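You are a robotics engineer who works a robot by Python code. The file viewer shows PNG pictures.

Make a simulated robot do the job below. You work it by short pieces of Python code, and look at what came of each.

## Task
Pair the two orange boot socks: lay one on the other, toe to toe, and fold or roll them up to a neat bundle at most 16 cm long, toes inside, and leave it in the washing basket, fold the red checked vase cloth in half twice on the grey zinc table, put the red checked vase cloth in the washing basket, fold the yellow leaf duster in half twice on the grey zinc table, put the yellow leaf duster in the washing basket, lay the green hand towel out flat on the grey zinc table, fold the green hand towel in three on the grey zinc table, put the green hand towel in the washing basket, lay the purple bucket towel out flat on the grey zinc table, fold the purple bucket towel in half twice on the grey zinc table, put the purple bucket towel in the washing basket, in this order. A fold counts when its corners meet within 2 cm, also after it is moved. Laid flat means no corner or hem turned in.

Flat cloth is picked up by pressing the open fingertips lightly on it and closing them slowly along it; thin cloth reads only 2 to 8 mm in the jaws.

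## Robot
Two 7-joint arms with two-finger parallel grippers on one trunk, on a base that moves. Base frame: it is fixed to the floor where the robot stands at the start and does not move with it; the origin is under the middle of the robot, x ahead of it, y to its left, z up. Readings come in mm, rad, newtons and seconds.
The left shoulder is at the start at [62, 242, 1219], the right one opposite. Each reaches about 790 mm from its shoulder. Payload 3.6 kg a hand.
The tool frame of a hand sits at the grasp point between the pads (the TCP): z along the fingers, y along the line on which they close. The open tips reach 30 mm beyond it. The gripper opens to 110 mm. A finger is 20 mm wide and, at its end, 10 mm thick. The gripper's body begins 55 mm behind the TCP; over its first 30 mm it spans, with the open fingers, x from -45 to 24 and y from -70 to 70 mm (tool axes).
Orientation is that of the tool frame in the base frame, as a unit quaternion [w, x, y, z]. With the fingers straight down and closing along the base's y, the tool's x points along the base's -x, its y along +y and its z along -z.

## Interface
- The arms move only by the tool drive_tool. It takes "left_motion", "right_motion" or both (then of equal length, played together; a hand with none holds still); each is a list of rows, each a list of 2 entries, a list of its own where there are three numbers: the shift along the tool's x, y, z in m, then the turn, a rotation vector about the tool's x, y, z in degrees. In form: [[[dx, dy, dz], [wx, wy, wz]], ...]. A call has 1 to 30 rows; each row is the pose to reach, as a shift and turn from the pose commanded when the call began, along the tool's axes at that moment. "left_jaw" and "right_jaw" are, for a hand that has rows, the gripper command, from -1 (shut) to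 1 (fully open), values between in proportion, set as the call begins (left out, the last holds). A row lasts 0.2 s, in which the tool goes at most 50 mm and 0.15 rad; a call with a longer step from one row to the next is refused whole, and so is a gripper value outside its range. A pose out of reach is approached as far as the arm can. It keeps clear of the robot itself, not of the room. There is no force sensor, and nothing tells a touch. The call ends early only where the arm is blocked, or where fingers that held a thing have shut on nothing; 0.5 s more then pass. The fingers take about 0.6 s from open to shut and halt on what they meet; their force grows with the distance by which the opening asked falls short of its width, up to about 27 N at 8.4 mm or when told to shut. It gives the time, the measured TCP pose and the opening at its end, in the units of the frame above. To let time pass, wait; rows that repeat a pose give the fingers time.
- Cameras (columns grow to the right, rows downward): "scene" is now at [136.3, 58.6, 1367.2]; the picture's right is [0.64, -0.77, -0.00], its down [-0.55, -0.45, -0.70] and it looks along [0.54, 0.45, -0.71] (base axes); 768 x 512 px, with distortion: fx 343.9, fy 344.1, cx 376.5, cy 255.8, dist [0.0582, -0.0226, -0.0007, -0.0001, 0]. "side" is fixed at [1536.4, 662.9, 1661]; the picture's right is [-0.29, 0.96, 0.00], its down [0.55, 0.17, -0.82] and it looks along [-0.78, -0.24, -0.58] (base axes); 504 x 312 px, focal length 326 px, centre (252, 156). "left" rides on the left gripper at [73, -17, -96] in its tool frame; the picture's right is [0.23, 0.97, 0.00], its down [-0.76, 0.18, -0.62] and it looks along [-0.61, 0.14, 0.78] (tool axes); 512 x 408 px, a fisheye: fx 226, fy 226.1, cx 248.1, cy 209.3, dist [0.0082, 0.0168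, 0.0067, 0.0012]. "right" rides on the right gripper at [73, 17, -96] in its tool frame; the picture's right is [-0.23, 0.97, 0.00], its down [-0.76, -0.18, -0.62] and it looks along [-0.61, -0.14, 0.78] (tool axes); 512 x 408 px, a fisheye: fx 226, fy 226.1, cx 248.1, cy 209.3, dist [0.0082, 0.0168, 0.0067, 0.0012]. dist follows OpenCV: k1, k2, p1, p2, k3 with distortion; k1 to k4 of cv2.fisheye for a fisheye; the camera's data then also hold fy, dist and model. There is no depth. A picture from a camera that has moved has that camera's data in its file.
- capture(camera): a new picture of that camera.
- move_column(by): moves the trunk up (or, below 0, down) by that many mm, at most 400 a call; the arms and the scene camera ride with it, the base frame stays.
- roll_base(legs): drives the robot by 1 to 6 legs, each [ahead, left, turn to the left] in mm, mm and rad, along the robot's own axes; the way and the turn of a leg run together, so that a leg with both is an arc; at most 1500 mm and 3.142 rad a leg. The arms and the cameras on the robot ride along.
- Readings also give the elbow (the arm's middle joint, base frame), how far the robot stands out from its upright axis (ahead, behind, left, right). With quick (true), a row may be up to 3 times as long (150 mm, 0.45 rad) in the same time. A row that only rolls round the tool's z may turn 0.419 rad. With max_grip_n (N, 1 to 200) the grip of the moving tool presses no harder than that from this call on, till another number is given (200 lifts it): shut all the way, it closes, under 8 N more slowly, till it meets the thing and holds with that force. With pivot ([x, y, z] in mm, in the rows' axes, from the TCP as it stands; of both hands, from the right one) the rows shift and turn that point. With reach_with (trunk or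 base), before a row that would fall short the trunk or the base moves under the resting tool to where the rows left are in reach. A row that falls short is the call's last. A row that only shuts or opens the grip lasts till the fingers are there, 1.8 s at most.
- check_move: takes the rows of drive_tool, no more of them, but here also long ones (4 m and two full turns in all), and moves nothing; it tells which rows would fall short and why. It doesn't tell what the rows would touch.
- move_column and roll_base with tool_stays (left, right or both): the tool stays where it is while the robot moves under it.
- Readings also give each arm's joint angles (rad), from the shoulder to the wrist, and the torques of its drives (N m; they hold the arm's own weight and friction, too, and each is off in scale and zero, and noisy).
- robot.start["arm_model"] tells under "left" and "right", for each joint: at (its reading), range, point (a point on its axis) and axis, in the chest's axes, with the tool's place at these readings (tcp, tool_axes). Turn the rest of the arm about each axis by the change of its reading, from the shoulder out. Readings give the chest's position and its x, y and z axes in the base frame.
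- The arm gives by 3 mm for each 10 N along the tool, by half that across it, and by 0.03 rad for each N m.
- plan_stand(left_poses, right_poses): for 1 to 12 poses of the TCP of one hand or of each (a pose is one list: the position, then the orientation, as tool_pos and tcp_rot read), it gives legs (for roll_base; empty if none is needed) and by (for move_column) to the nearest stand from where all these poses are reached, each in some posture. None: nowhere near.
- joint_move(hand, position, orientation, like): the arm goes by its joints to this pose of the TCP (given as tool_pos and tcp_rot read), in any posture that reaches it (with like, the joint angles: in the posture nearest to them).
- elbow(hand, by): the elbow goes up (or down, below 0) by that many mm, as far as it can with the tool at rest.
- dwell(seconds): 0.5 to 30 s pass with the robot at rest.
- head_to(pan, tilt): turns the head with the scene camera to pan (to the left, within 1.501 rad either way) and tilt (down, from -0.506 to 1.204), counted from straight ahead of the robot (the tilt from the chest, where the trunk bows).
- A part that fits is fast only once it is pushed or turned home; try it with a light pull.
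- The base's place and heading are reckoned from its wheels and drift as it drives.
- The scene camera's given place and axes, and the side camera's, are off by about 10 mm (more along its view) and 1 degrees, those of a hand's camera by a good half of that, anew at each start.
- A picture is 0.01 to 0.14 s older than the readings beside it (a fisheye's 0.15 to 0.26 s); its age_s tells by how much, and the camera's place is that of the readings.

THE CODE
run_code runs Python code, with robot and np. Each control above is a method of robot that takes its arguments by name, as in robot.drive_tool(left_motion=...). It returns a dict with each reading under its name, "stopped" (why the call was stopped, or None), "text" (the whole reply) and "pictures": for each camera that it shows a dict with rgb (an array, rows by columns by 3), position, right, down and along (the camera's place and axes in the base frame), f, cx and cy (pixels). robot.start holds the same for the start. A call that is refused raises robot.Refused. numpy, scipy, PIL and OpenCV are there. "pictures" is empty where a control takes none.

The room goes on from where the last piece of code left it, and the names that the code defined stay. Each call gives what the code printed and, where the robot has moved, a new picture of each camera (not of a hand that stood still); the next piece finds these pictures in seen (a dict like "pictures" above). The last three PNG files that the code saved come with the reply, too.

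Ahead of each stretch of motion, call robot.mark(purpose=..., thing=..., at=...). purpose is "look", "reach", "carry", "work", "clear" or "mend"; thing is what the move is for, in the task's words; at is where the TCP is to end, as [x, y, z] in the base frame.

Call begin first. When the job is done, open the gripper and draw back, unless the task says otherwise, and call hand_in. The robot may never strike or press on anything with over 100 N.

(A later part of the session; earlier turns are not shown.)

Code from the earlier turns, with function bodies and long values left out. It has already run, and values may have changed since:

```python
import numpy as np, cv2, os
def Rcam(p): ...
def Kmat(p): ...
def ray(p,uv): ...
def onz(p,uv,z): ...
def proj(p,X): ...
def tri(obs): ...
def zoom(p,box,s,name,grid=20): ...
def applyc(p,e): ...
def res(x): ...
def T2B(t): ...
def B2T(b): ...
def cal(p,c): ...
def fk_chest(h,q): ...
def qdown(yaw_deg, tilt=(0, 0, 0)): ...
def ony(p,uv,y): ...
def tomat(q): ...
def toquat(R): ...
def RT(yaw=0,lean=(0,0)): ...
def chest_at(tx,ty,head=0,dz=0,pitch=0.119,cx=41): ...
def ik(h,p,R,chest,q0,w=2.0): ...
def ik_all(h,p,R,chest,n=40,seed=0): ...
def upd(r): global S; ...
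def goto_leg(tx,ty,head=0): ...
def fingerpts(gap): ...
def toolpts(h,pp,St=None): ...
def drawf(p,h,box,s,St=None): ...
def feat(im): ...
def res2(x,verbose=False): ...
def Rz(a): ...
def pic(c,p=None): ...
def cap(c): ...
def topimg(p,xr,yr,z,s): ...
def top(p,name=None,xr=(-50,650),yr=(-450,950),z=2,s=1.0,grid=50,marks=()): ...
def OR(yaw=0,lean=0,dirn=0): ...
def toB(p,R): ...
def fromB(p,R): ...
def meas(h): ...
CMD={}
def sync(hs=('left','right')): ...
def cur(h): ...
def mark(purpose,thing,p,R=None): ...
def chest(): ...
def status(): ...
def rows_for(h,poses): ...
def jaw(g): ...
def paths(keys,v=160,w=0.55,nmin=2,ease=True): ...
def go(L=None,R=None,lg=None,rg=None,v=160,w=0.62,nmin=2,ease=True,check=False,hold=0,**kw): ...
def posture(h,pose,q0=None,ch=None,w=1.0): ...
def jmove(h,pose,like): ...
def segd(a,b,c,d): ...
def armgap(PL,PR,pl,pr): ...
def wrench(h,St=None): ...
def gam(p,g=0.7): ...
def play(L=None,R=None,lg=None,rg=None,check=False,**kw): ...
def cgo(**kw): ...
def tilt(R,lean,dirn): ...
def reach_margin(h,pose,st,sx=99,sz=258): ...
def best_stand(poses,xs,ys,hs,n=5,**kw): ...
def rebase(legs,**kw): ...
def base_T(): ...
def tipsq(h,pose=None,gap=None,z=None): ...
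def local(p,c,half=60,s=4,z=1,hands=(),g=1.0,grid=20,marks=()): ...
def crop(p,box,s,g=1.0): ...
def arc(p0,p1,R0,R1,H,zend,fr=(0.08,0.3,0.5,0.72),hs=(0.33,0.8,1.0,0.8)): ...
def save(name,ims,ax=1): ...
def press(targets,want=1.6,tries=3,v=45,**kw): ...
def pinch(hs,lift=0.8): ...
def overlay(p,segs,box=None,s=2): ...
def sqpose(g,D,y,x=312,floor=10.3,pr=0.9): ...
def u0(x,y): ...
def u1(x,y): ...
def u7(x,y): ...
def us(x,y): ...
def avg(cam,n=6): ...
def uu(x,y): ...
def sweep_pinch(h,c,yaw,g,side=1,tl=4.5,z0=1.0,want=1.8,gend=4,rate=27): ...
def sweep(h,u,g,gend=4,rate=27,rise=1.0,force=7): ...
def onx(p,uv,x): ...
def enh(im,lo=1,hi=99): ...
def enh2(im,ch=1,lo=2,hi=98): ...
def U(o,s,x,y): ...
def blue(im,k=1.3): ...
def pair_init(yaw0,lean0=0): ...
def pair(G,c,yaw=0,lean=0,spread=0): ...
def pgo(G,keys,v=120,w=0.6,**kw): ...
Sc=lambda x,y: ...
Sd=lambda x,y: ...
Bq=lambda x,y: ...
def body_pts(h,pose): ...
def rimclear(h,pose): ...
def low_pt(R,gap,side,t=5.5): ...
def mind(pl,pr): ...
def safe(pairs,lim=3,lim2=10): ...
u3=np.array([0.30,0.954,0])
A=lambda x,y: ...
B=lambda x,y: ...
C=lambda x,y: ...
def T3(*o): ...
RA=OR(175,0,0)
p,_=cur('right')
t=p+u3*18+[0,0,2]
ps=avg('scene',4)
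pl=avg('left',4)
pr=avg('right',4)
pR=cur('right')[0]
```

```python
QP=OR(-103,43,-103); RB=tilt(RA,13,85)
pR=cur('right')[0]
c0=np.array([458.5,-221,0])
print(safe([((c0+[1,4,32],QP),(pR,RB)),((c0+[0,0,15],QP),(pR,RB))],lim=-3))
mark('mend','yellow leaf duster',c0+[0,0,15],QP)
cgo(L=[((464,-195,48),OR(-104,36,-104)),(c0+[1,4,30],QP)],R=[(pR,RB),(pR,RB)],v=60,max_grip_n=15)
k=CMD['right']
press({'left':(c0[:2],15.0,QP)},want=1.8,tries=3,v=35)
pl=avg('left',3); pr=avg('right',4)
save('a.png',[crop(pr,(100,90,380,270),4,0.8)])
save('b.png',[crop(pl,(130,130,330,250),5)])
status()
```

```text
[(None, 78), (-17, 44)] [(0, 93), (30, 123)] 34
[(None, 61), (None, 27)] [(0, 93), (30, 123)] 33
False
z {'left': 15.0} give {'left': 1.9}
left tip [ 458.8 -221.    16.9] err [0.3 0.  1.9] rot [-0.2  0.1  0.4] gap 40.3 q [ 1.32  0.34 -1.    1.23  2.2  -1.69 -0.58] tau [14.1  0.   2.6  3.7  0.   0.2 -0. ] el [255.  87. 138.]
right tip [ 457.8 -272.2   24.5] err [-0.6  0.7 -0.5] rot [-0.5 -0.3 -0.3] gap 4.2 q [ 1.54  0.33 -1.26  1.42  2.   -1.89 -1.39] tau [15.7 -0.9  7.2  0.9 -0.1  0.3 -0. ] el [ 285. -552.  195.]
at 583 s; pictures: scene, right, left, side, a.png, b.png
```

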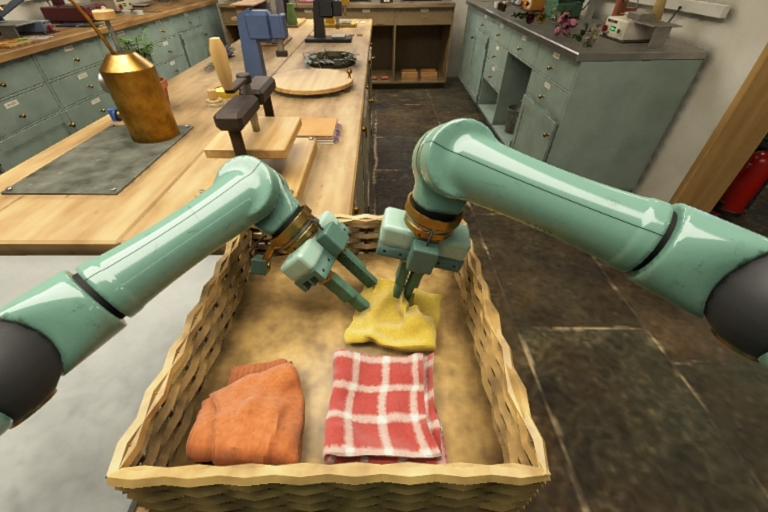

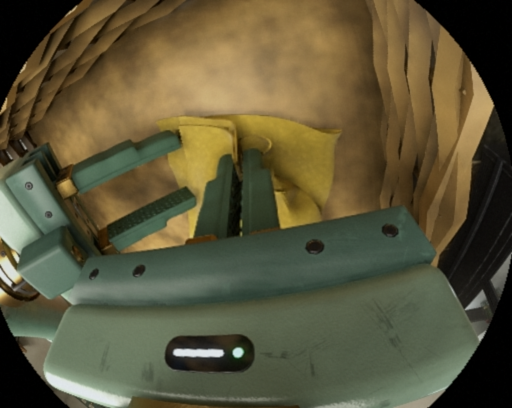

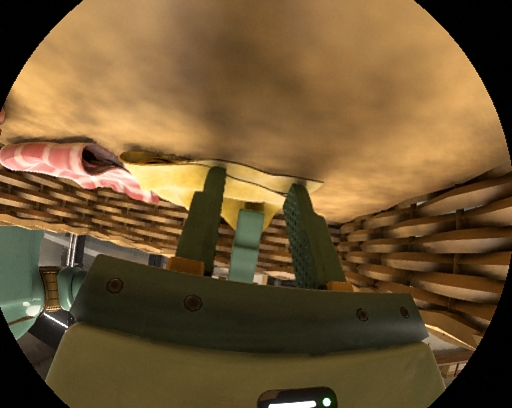

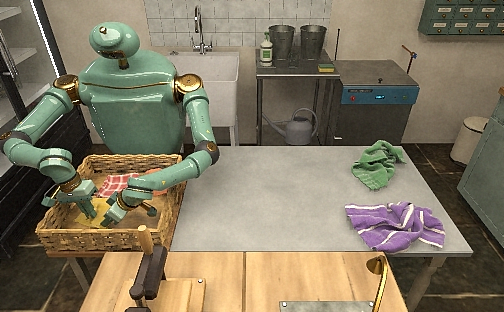

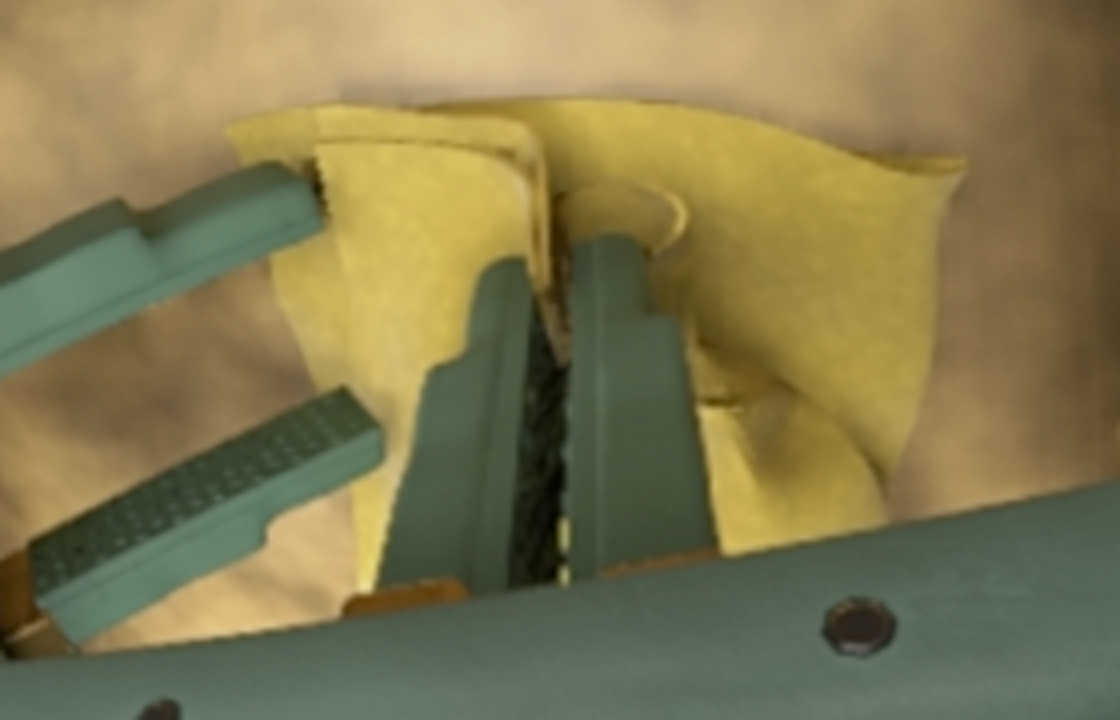

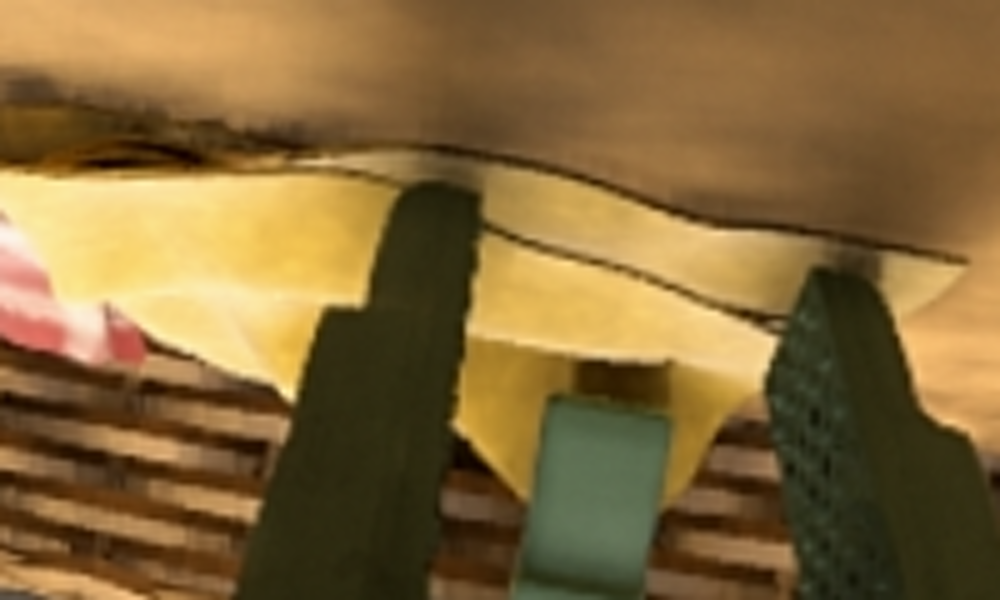

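```python
ps=avg('scene',4)
A=lambda x,y:U((130,130),5,x,y); B=lambda x,y:U((100,90),4,x,y)
print('C2',T3((pl,A(968,262)),(pr,B(225,130))), onz(pr,B(225,130),11).round(1))
for nm,uv in [('Ci',(317,112)),('Co',(317,147))]:
    print(nm,[onz(pr,B(*uv),z).round(1) for z in (14,18,22)])
print('Tb',onz(pr,B(968,160),11).round(1), pr['position'].round())
save('a.png',[local(pr,(450,-250),half=90,s=5,z=12,hands=('left',))])
save('c.png',[crop(ps,(320,240,480,380),6)])
```

```text
C2 (array([ 500.6, -214.8,    7.8]), array([0.5, 0.5])) [[ 500.5 -217.5   11. ]]
Ci [array([[ 497.7, -239.1,   14. ]]), array([[ 498.3, -241.7,   18. ]]), array([[ 499. , -244.3,   22. ]])]
Co [array([[ 492. , -236.2,   14. ]]), array([[ 492.7, -238.9,   18. ]]), array([[ 493.5, -241.6,   22. ]])]
Tb [[ 464.4 -338.5   11. ]] [ 518. -325.  145.]
at 583 s; pictures: a.png, c.png
```

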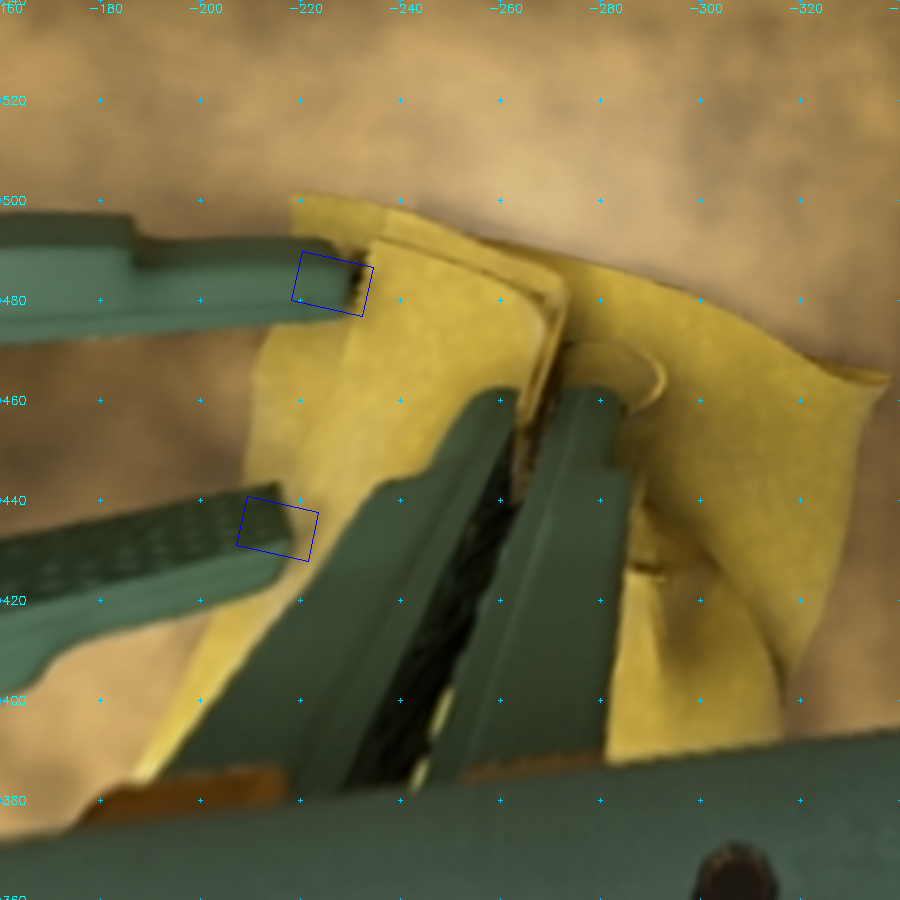

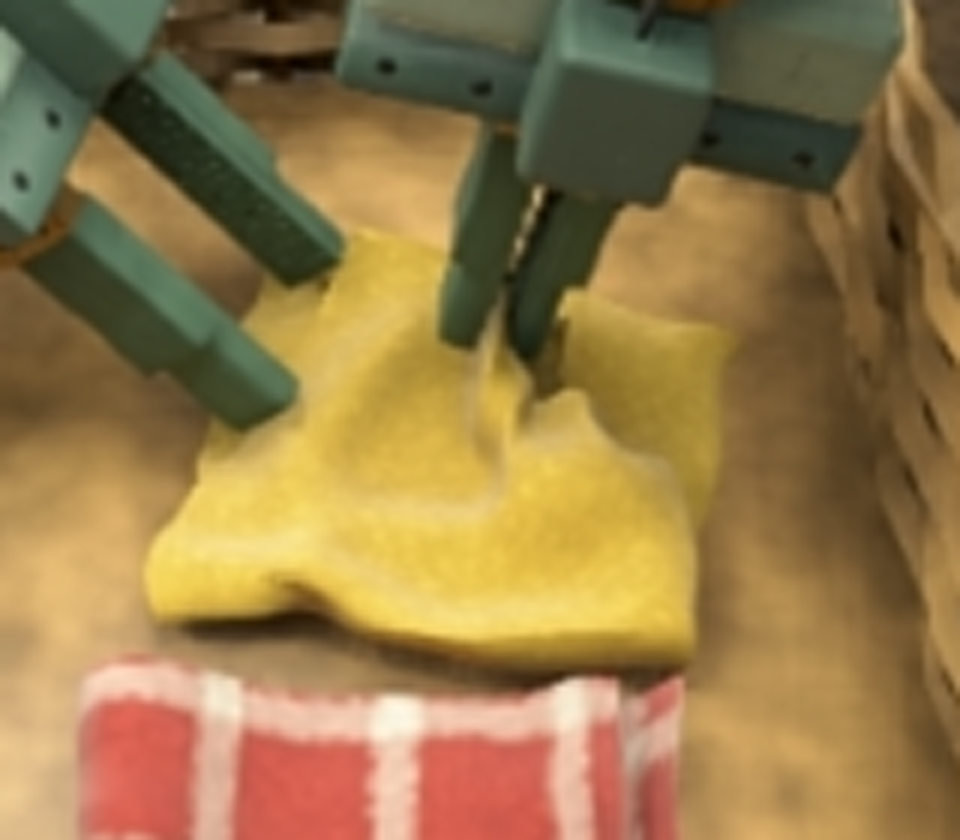

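```python
pL=cur('left')[0]; pR=cur('right')[0]
QP2=OR(-109,43,-109)
tL=pL+[-2.5,-11.5,0]; tR=pR+[0,3,0]
if safe([((tL,QP2),(tR,RB))]):
    mark('mend','yellow leaf duster',tL,QP2)
    cgo(L=[(tL,QP2)],R=[(tR,RB)],v=15)
    status()
    ps=avg('scene',4); pl=avg('left',4); pr=avg('right',4)
    save('c.png',[crop(ps,(320,240,480,380),6)])
    save('a.png',[crop(pr,(100,90,380,270),4,0.8)])
    save('b.png',[crop(pl,(130,130,330,250),5)])
```

```text
[(1, 61), (None, 27)] [(15, 93), (30, 123)] 19
at 583 s; pictures: none, as the robot has not moved
```

```python
QP2=OR(-106,43,-106)
if safe([((tL,QP2),(tR,RB))]):
    mark('mend','yellow leaf duster',tL,QP2)
    cgo(L=[(tL,QP2)],R=[(tR,RB)],v=15)
    status()
    ps=avg('scene',4); pl=avg('left',4); pr=avg('right',4)
    save('c.png',[crop(ps,(320,240,480,380),6)])
    save('a.png',[crop(pr,(100,90,380,270),4,0.8)])
    save('b.png',[crop(pl,(130,130,330,250),5)])
```

```text
[(1, 61), (None, 27)] [(15, 93), (30, 123)] 20
at 583 s; pictures: none, as the robot has not moved
```

```python
Bp,Cp=body_pts('left',(tL,QP2))
m=Bp[:,0]>540
print(Bp[m][np.argsort(Bp[m][:,2])[:6]].round())
Bp,Cp=body_pts('left',cur('left')); m=Bp[:,0]>540
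print(Bp[m][np.argsort(Bp[m][:,2])[:6]].round())
print(Cp[np.argsort(-Cp[:,1])[:3]].round())
```

```text
[[ 541. -168.   72.]
 [ 547. -148.   94.]
 [ 545. -155.  100.]
 [ 543. -162.  107.]
 [ 541. -169.  114.]]
[[ 540. -152.   72.]
 [ 545. -132.   94.]
 [ 543. -139.  100.]
 [ 542. -146.  107.]]
[[461. -39.  59.]
 [471. -41.  59.]
 [482. -44.  59.]]
at 583 s; pictures: none, as the robot has not moved
```

```python
if safe([((tL,QP2),(tR,RB))],lim=0):
    mark('mend','yellow leaf duster',tL,QP2)
    cgo(L=[(tL,QP2)],R=[(tR,RB)],v=15)
    status()
    ps=avg('scene',4); pl=avg('left',4); pr=avg('right',4)
    save('c.png',[crop(ps,(320,240,480,380),6)])
    save('a.png',[crop(pr,(100,90,380,270),4,0.8)])
    save('b.png',[crop(pl,(130,130,330,250),5)])
```

```text
[(1, 61), (None, 27)] [(15, 93), (30, 123)] 20
left tip [ 456.5 -231.7   16.8] err [0.5 0.8 1.8] rot [-0.1  0.2  0.1] gap 40.3 q [ 1.33  0.3  -1.01  1.17  2.22 -1.73 -0.62] tau [13.4 -0.5  2.8  4.3  0.   0.3  0. ] el [260.  74. 140.]
right tip [ 458.  -269.8   24.3] err [-0.4  0.  -0.7] rot [-0.6 -0.2 -0.2] gap 4.2 q [ 1.54  0.32 -1.26  1.42  1.99 -1.89 -1.39] tau [16.2 -1.   7.2  1.4 -0.1  0.3 -0.1] el [ 286. -550.  195.]
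at 584 s; pictures: scene, left, side, c.png, a.png, b.png
```

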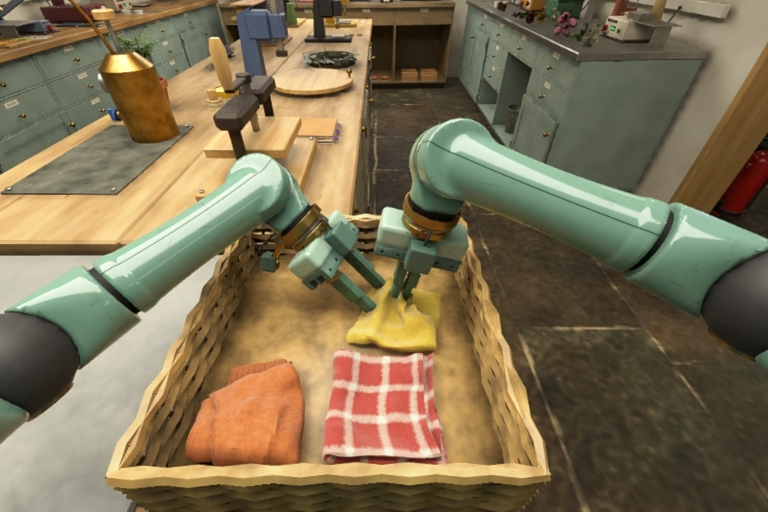

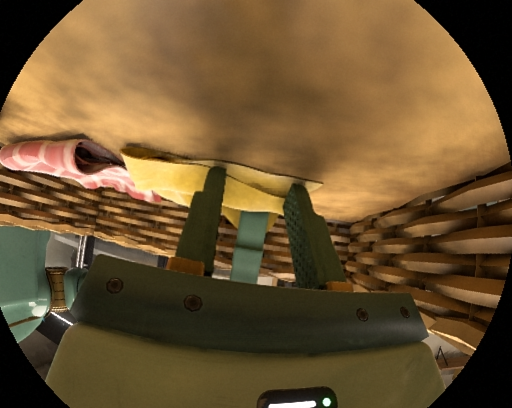

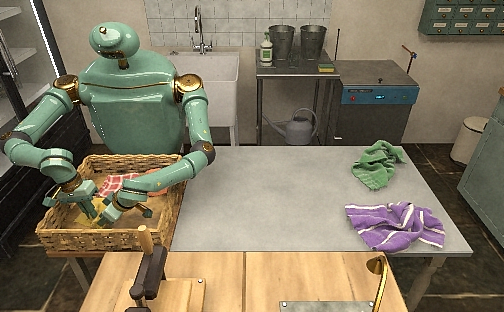

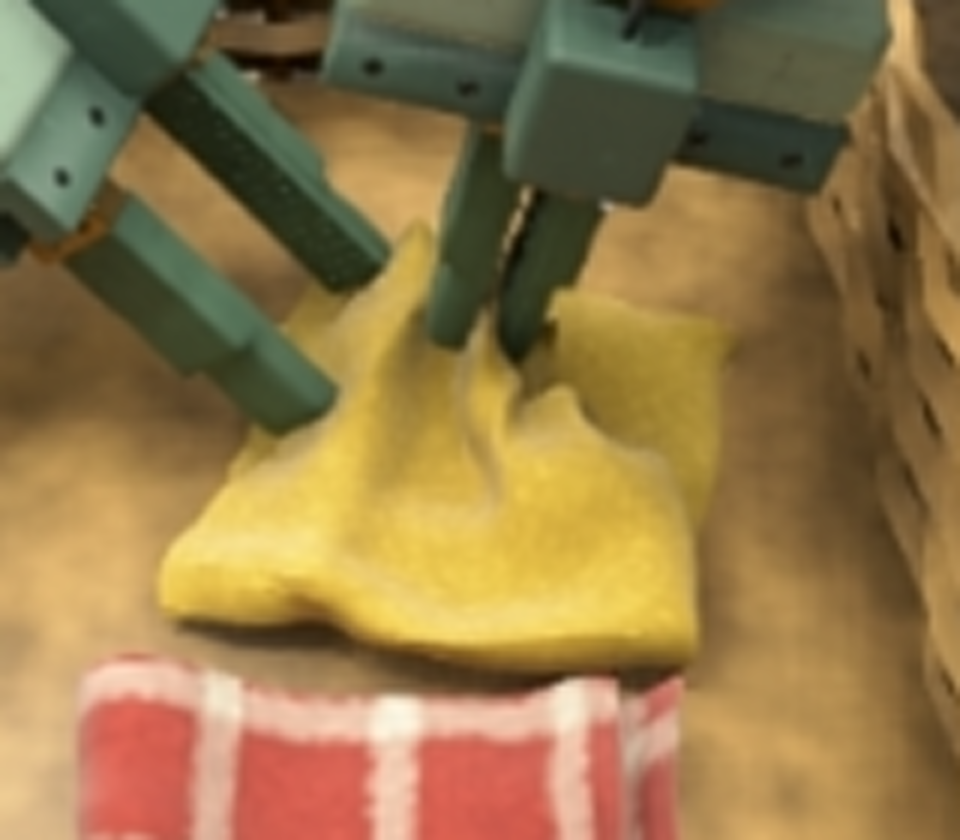

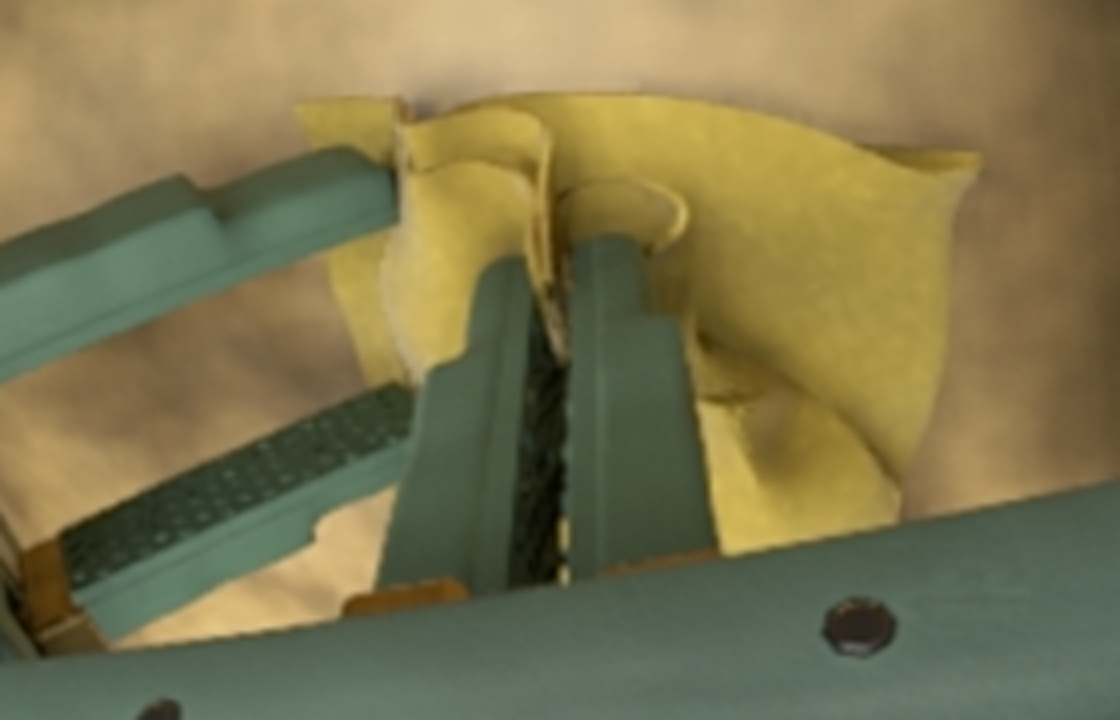

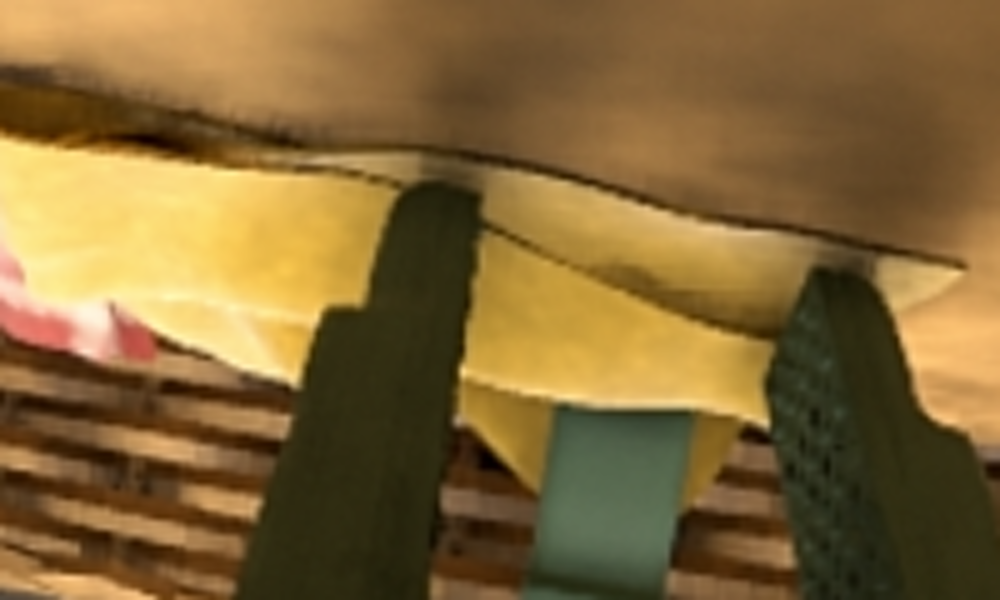

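```python
pr=avg('right',12); pl=avg('left',12)
save('a.png',[crop(pr,(165,102,265,152),14,0.75)])
save('b.png',[crop(pr,(270,105,360,155),14,0.75)])
save('c.png',[crop(pl,(110,135,240,195),10,0.7)])
```

```text
at 584 s; pictures: a.png, b.png, c.png
```

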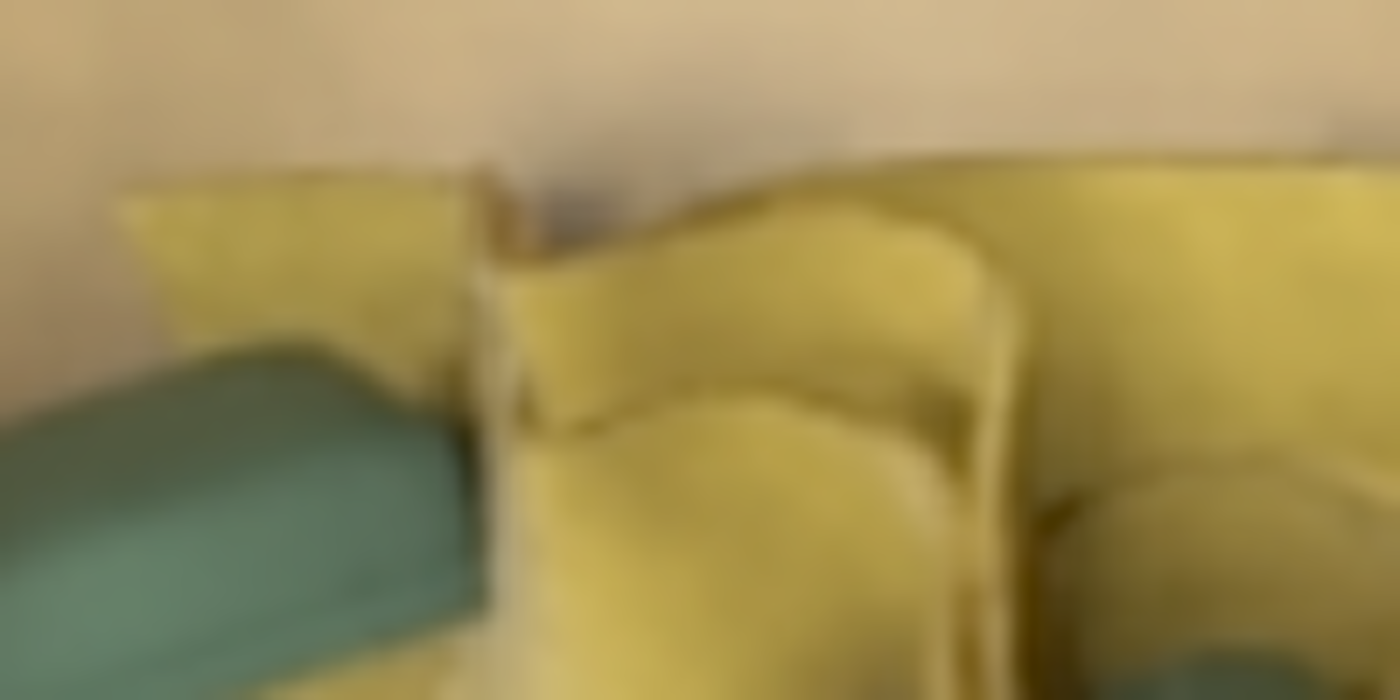

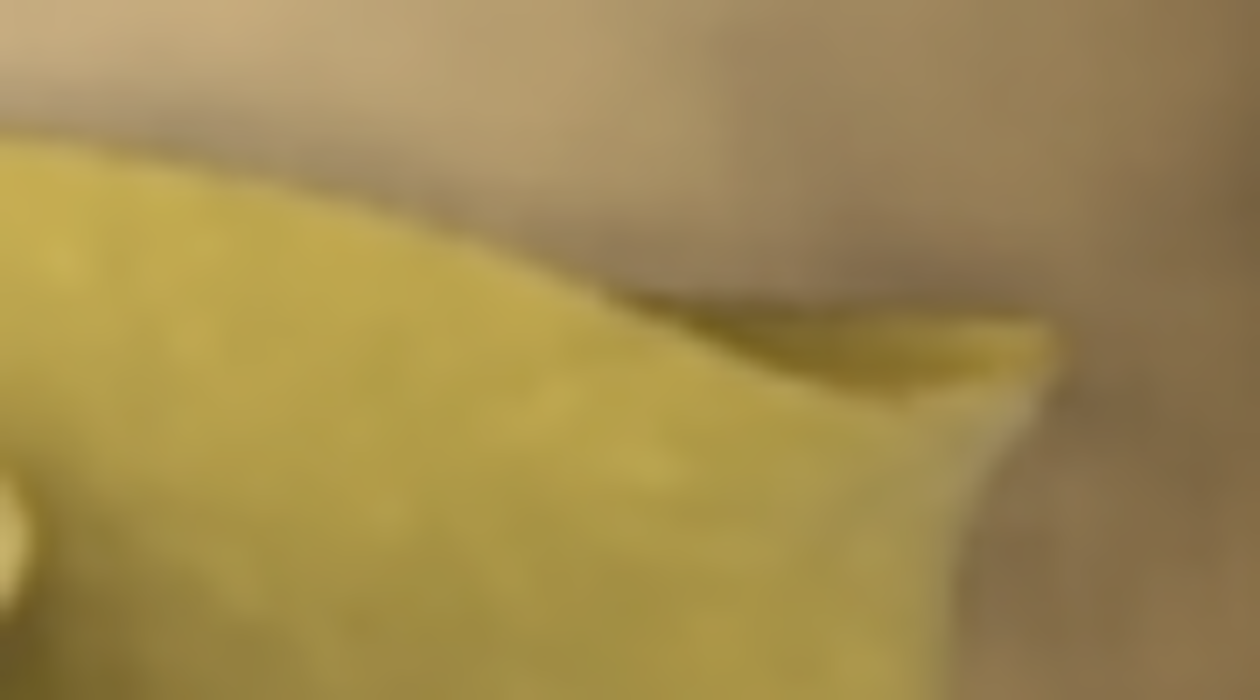

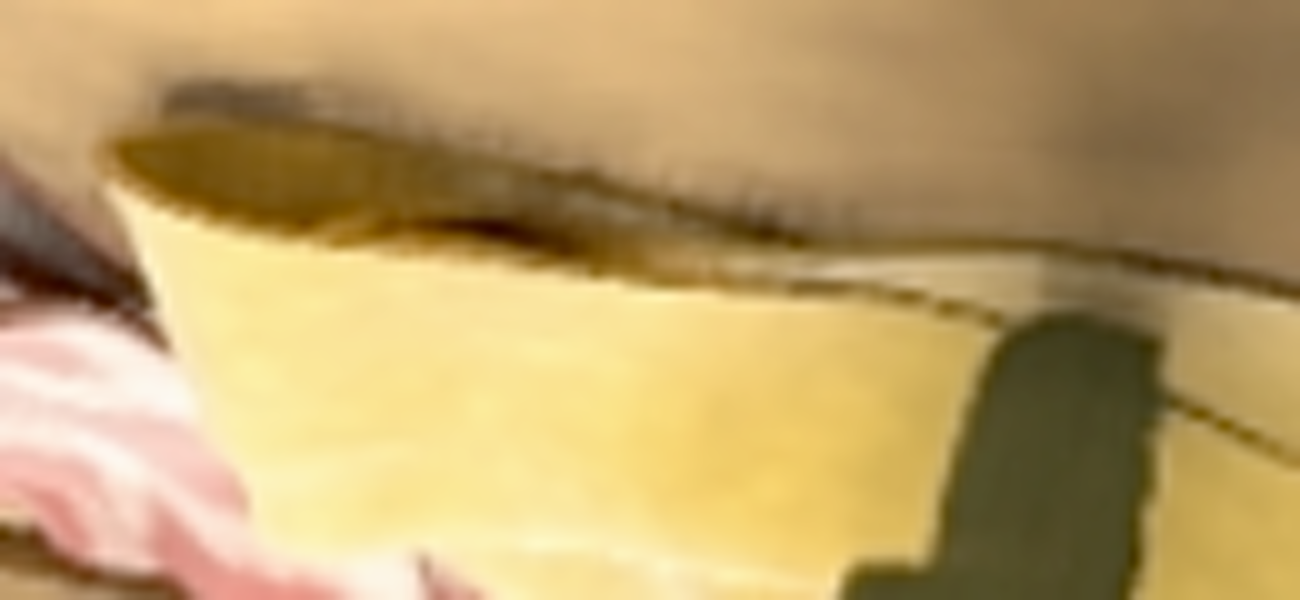

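```python
pR=cur('right')[0]
RC=OR(172,0,0)
P=[(pR+[0,-7,28],RB),((462,-305,58),tilt(RC,4,85))]
if safe([(cur('left'),q) for q in P],lim=0):
    mark('mend','yellow leaf duster',P[-1][0],P[-1][1])
    play(R=[cur('right')]*2,rg=14,max_grip_n=200)
    cgo(R=P,v=60)
    status()
    ps=avg('scene',4); pl=avg('left',4); pr=avg('right',4)
    save('c.png',[crop(ps,(320,240,480,380),6)])
    save('a.png',[crop(pr,(110,70,390,250),4,0.8)])
    save('b.png',[local(pr,(440,-280),half=90,s=5,z=13,g=0.8)])
```

```text
[(1, 61), (None, 27)] [(28, 121), (58, 151)] 44
[(1, 61), (None, 27)] [(45, 138), (72, 165)] 51
left tip [ 456.4 -232.1   16.8] err [0.4 0.4 1.8] rot [-0.2  0.3  0.1] gap 40.3 q [ 1.33  0.3  -1.01  1.17  2.22 -1.73 -0.62] tau [13.9  0.4  2.6  4.5  0.1  0.1  0. ] el [260.  74. 140.]
right tip [ 461.6 -304.2   57.7] err [-0.4  0.8 -0.3] rot [-0.2 -0.1 -0.4] gap 14.3 q [ 1.68  0.33 -1.35  1.38  2.16 -2.06 -1.25] tau [16.8 -0.8  7.3  0.4 -0.1 -0.   0. ] el [ 292. -551.  235.]
at 591 s; pictures: scene, right, side, c.png, a.png, b.png
```

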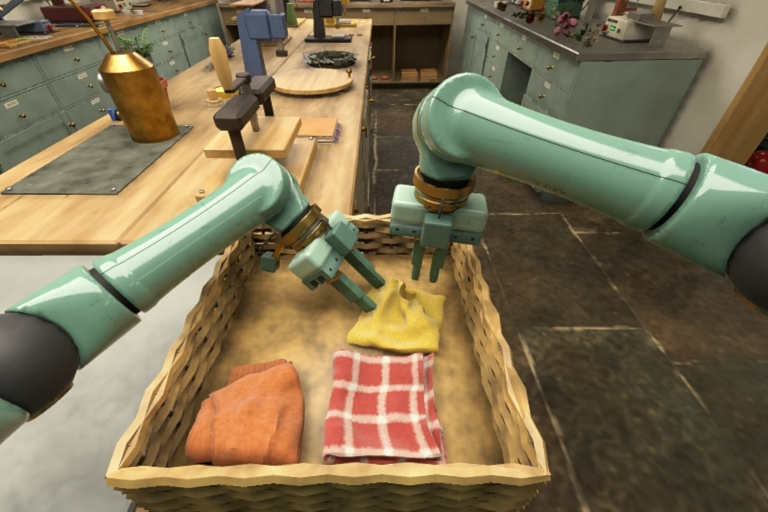

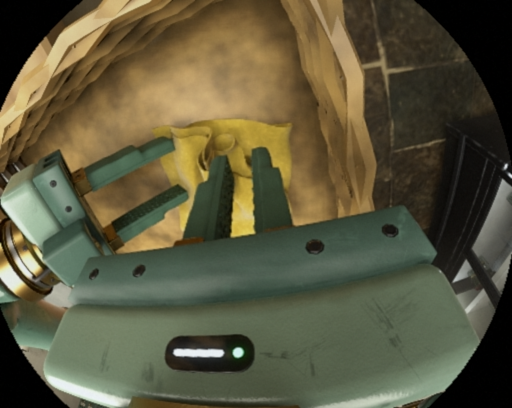

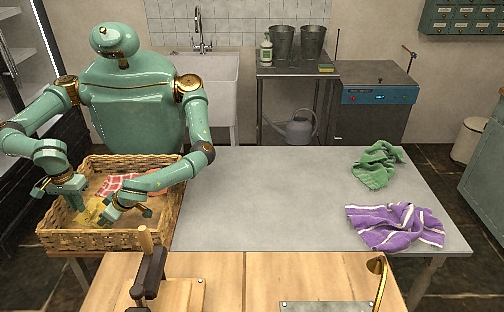

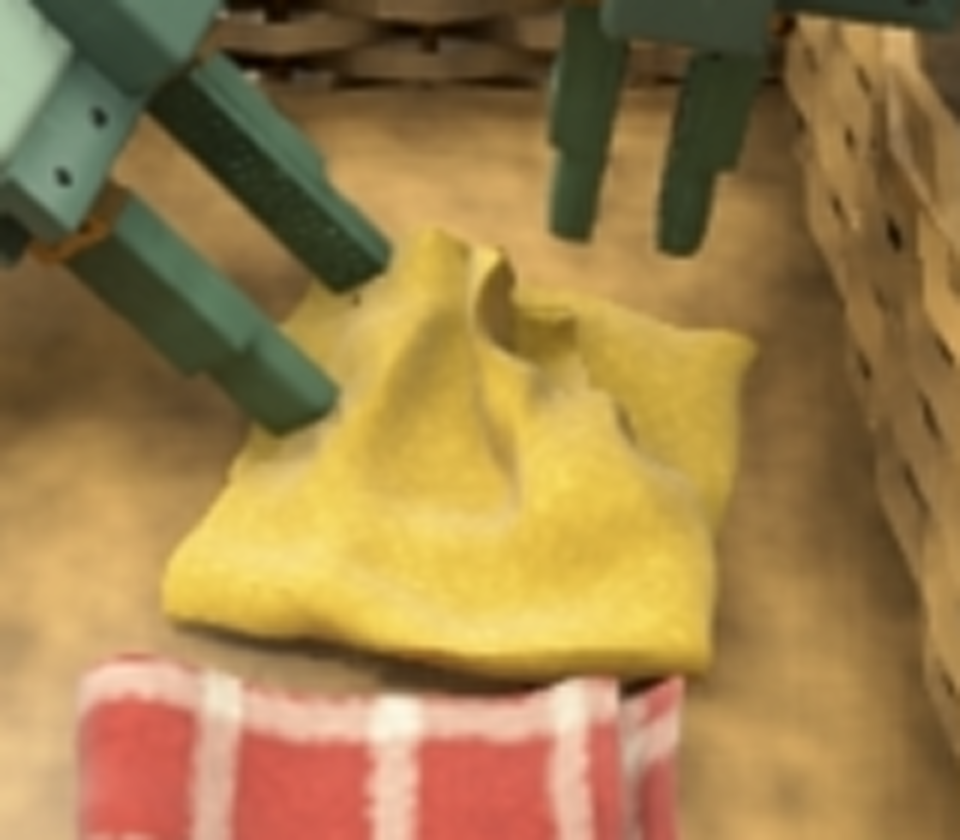

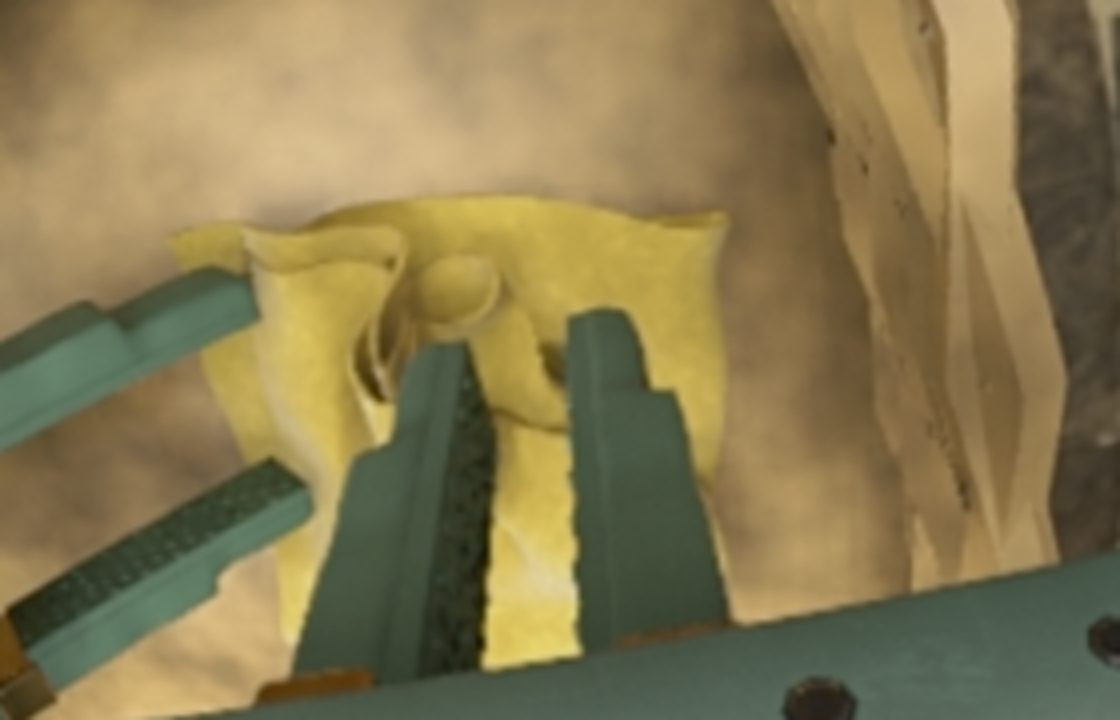

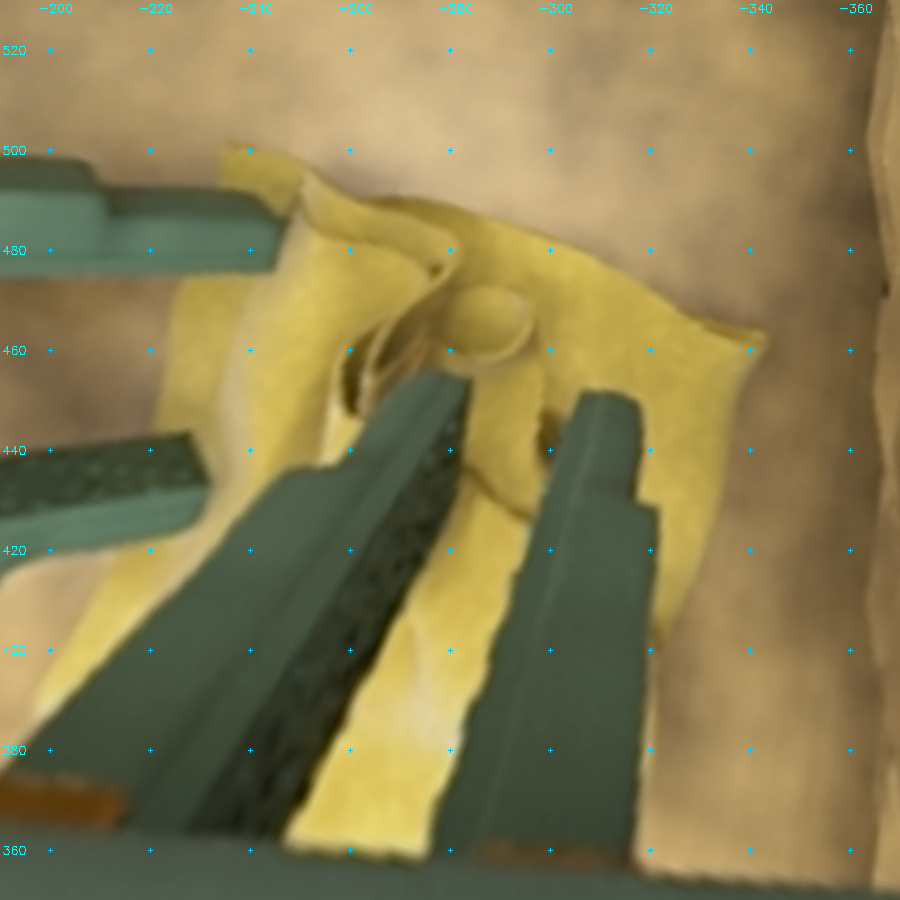

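```python
RW=tilt(OR(165,0,0),10,-107)
a=np.array([455,-321,0.]); b=a-u3*16
if safe([(cur('left'),(a+[0,0,13],RW)),(cur('left'),(b+[0,0,13],RW))],lim=0):
    mark('mend','yellow leaf duster',b+[0,0,14],RW)
    cgo(R=[(a+[0,-1,30],RW)],rg=5,v=60)
    press({'right':(a[:2],13.8,RW)},want=1.4,tries=3,v=35)
    z=cur('right')[0][2]
    pr0=avg('right',3)
    cgo(R=[(b+[0,0,z],RW)],v=18)
    status()
    ps=avg('scene',4); pl=avg('left',4); pr=avg('right',4)
    save('c.png',[crop(ps,(320,240,480,380),6)])
    save('a.png',[local(pr0,(450,-280),half=80,s=5,z=12,g=0.8),local(pr,(450,-280),half=80,s=5,z=12,g=0.8)])
    save('b.png',[crop(pr,(90,80,370,260),4,0.8)])
```

```text
[(1, 61), (None, 27)] [(13, 85), (27, 120)] 31
[(1, 61), (None, 27)] [(10, 85), (27, 120)] 46
z {'right': 13.8} give {'right': 0.6}
z {'right': 12.5} give {'right': 1.8}
left tip [ 456.4 -232.3   16.9] err [0.4 0.2 1.9] rot [-0.2  0.2  0.2] gap 40.3 q [ 1.33  0.3  -1.01  1.17  2.22 -1.73 -0.62] tau [13.8  0.6  2.8  4.4  0.   0.   0. ] el [260.  74. 140.]
right tip [ 450.  -335.2   14.3] err [-0.2  1.   1.9] rot [ 0.1 -0.  -0.2] gap 4.4 q [ 1.7   0.28 -1.53  1.33  2.2  -2.15 -1.07] tau [13.9  1.1  5.  -0.1 -0.2 -0.2  0. ] el [ 296. -536.  234.]
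at 596 s; pictures: scene, right, side, c.png, a.png, b.png
```

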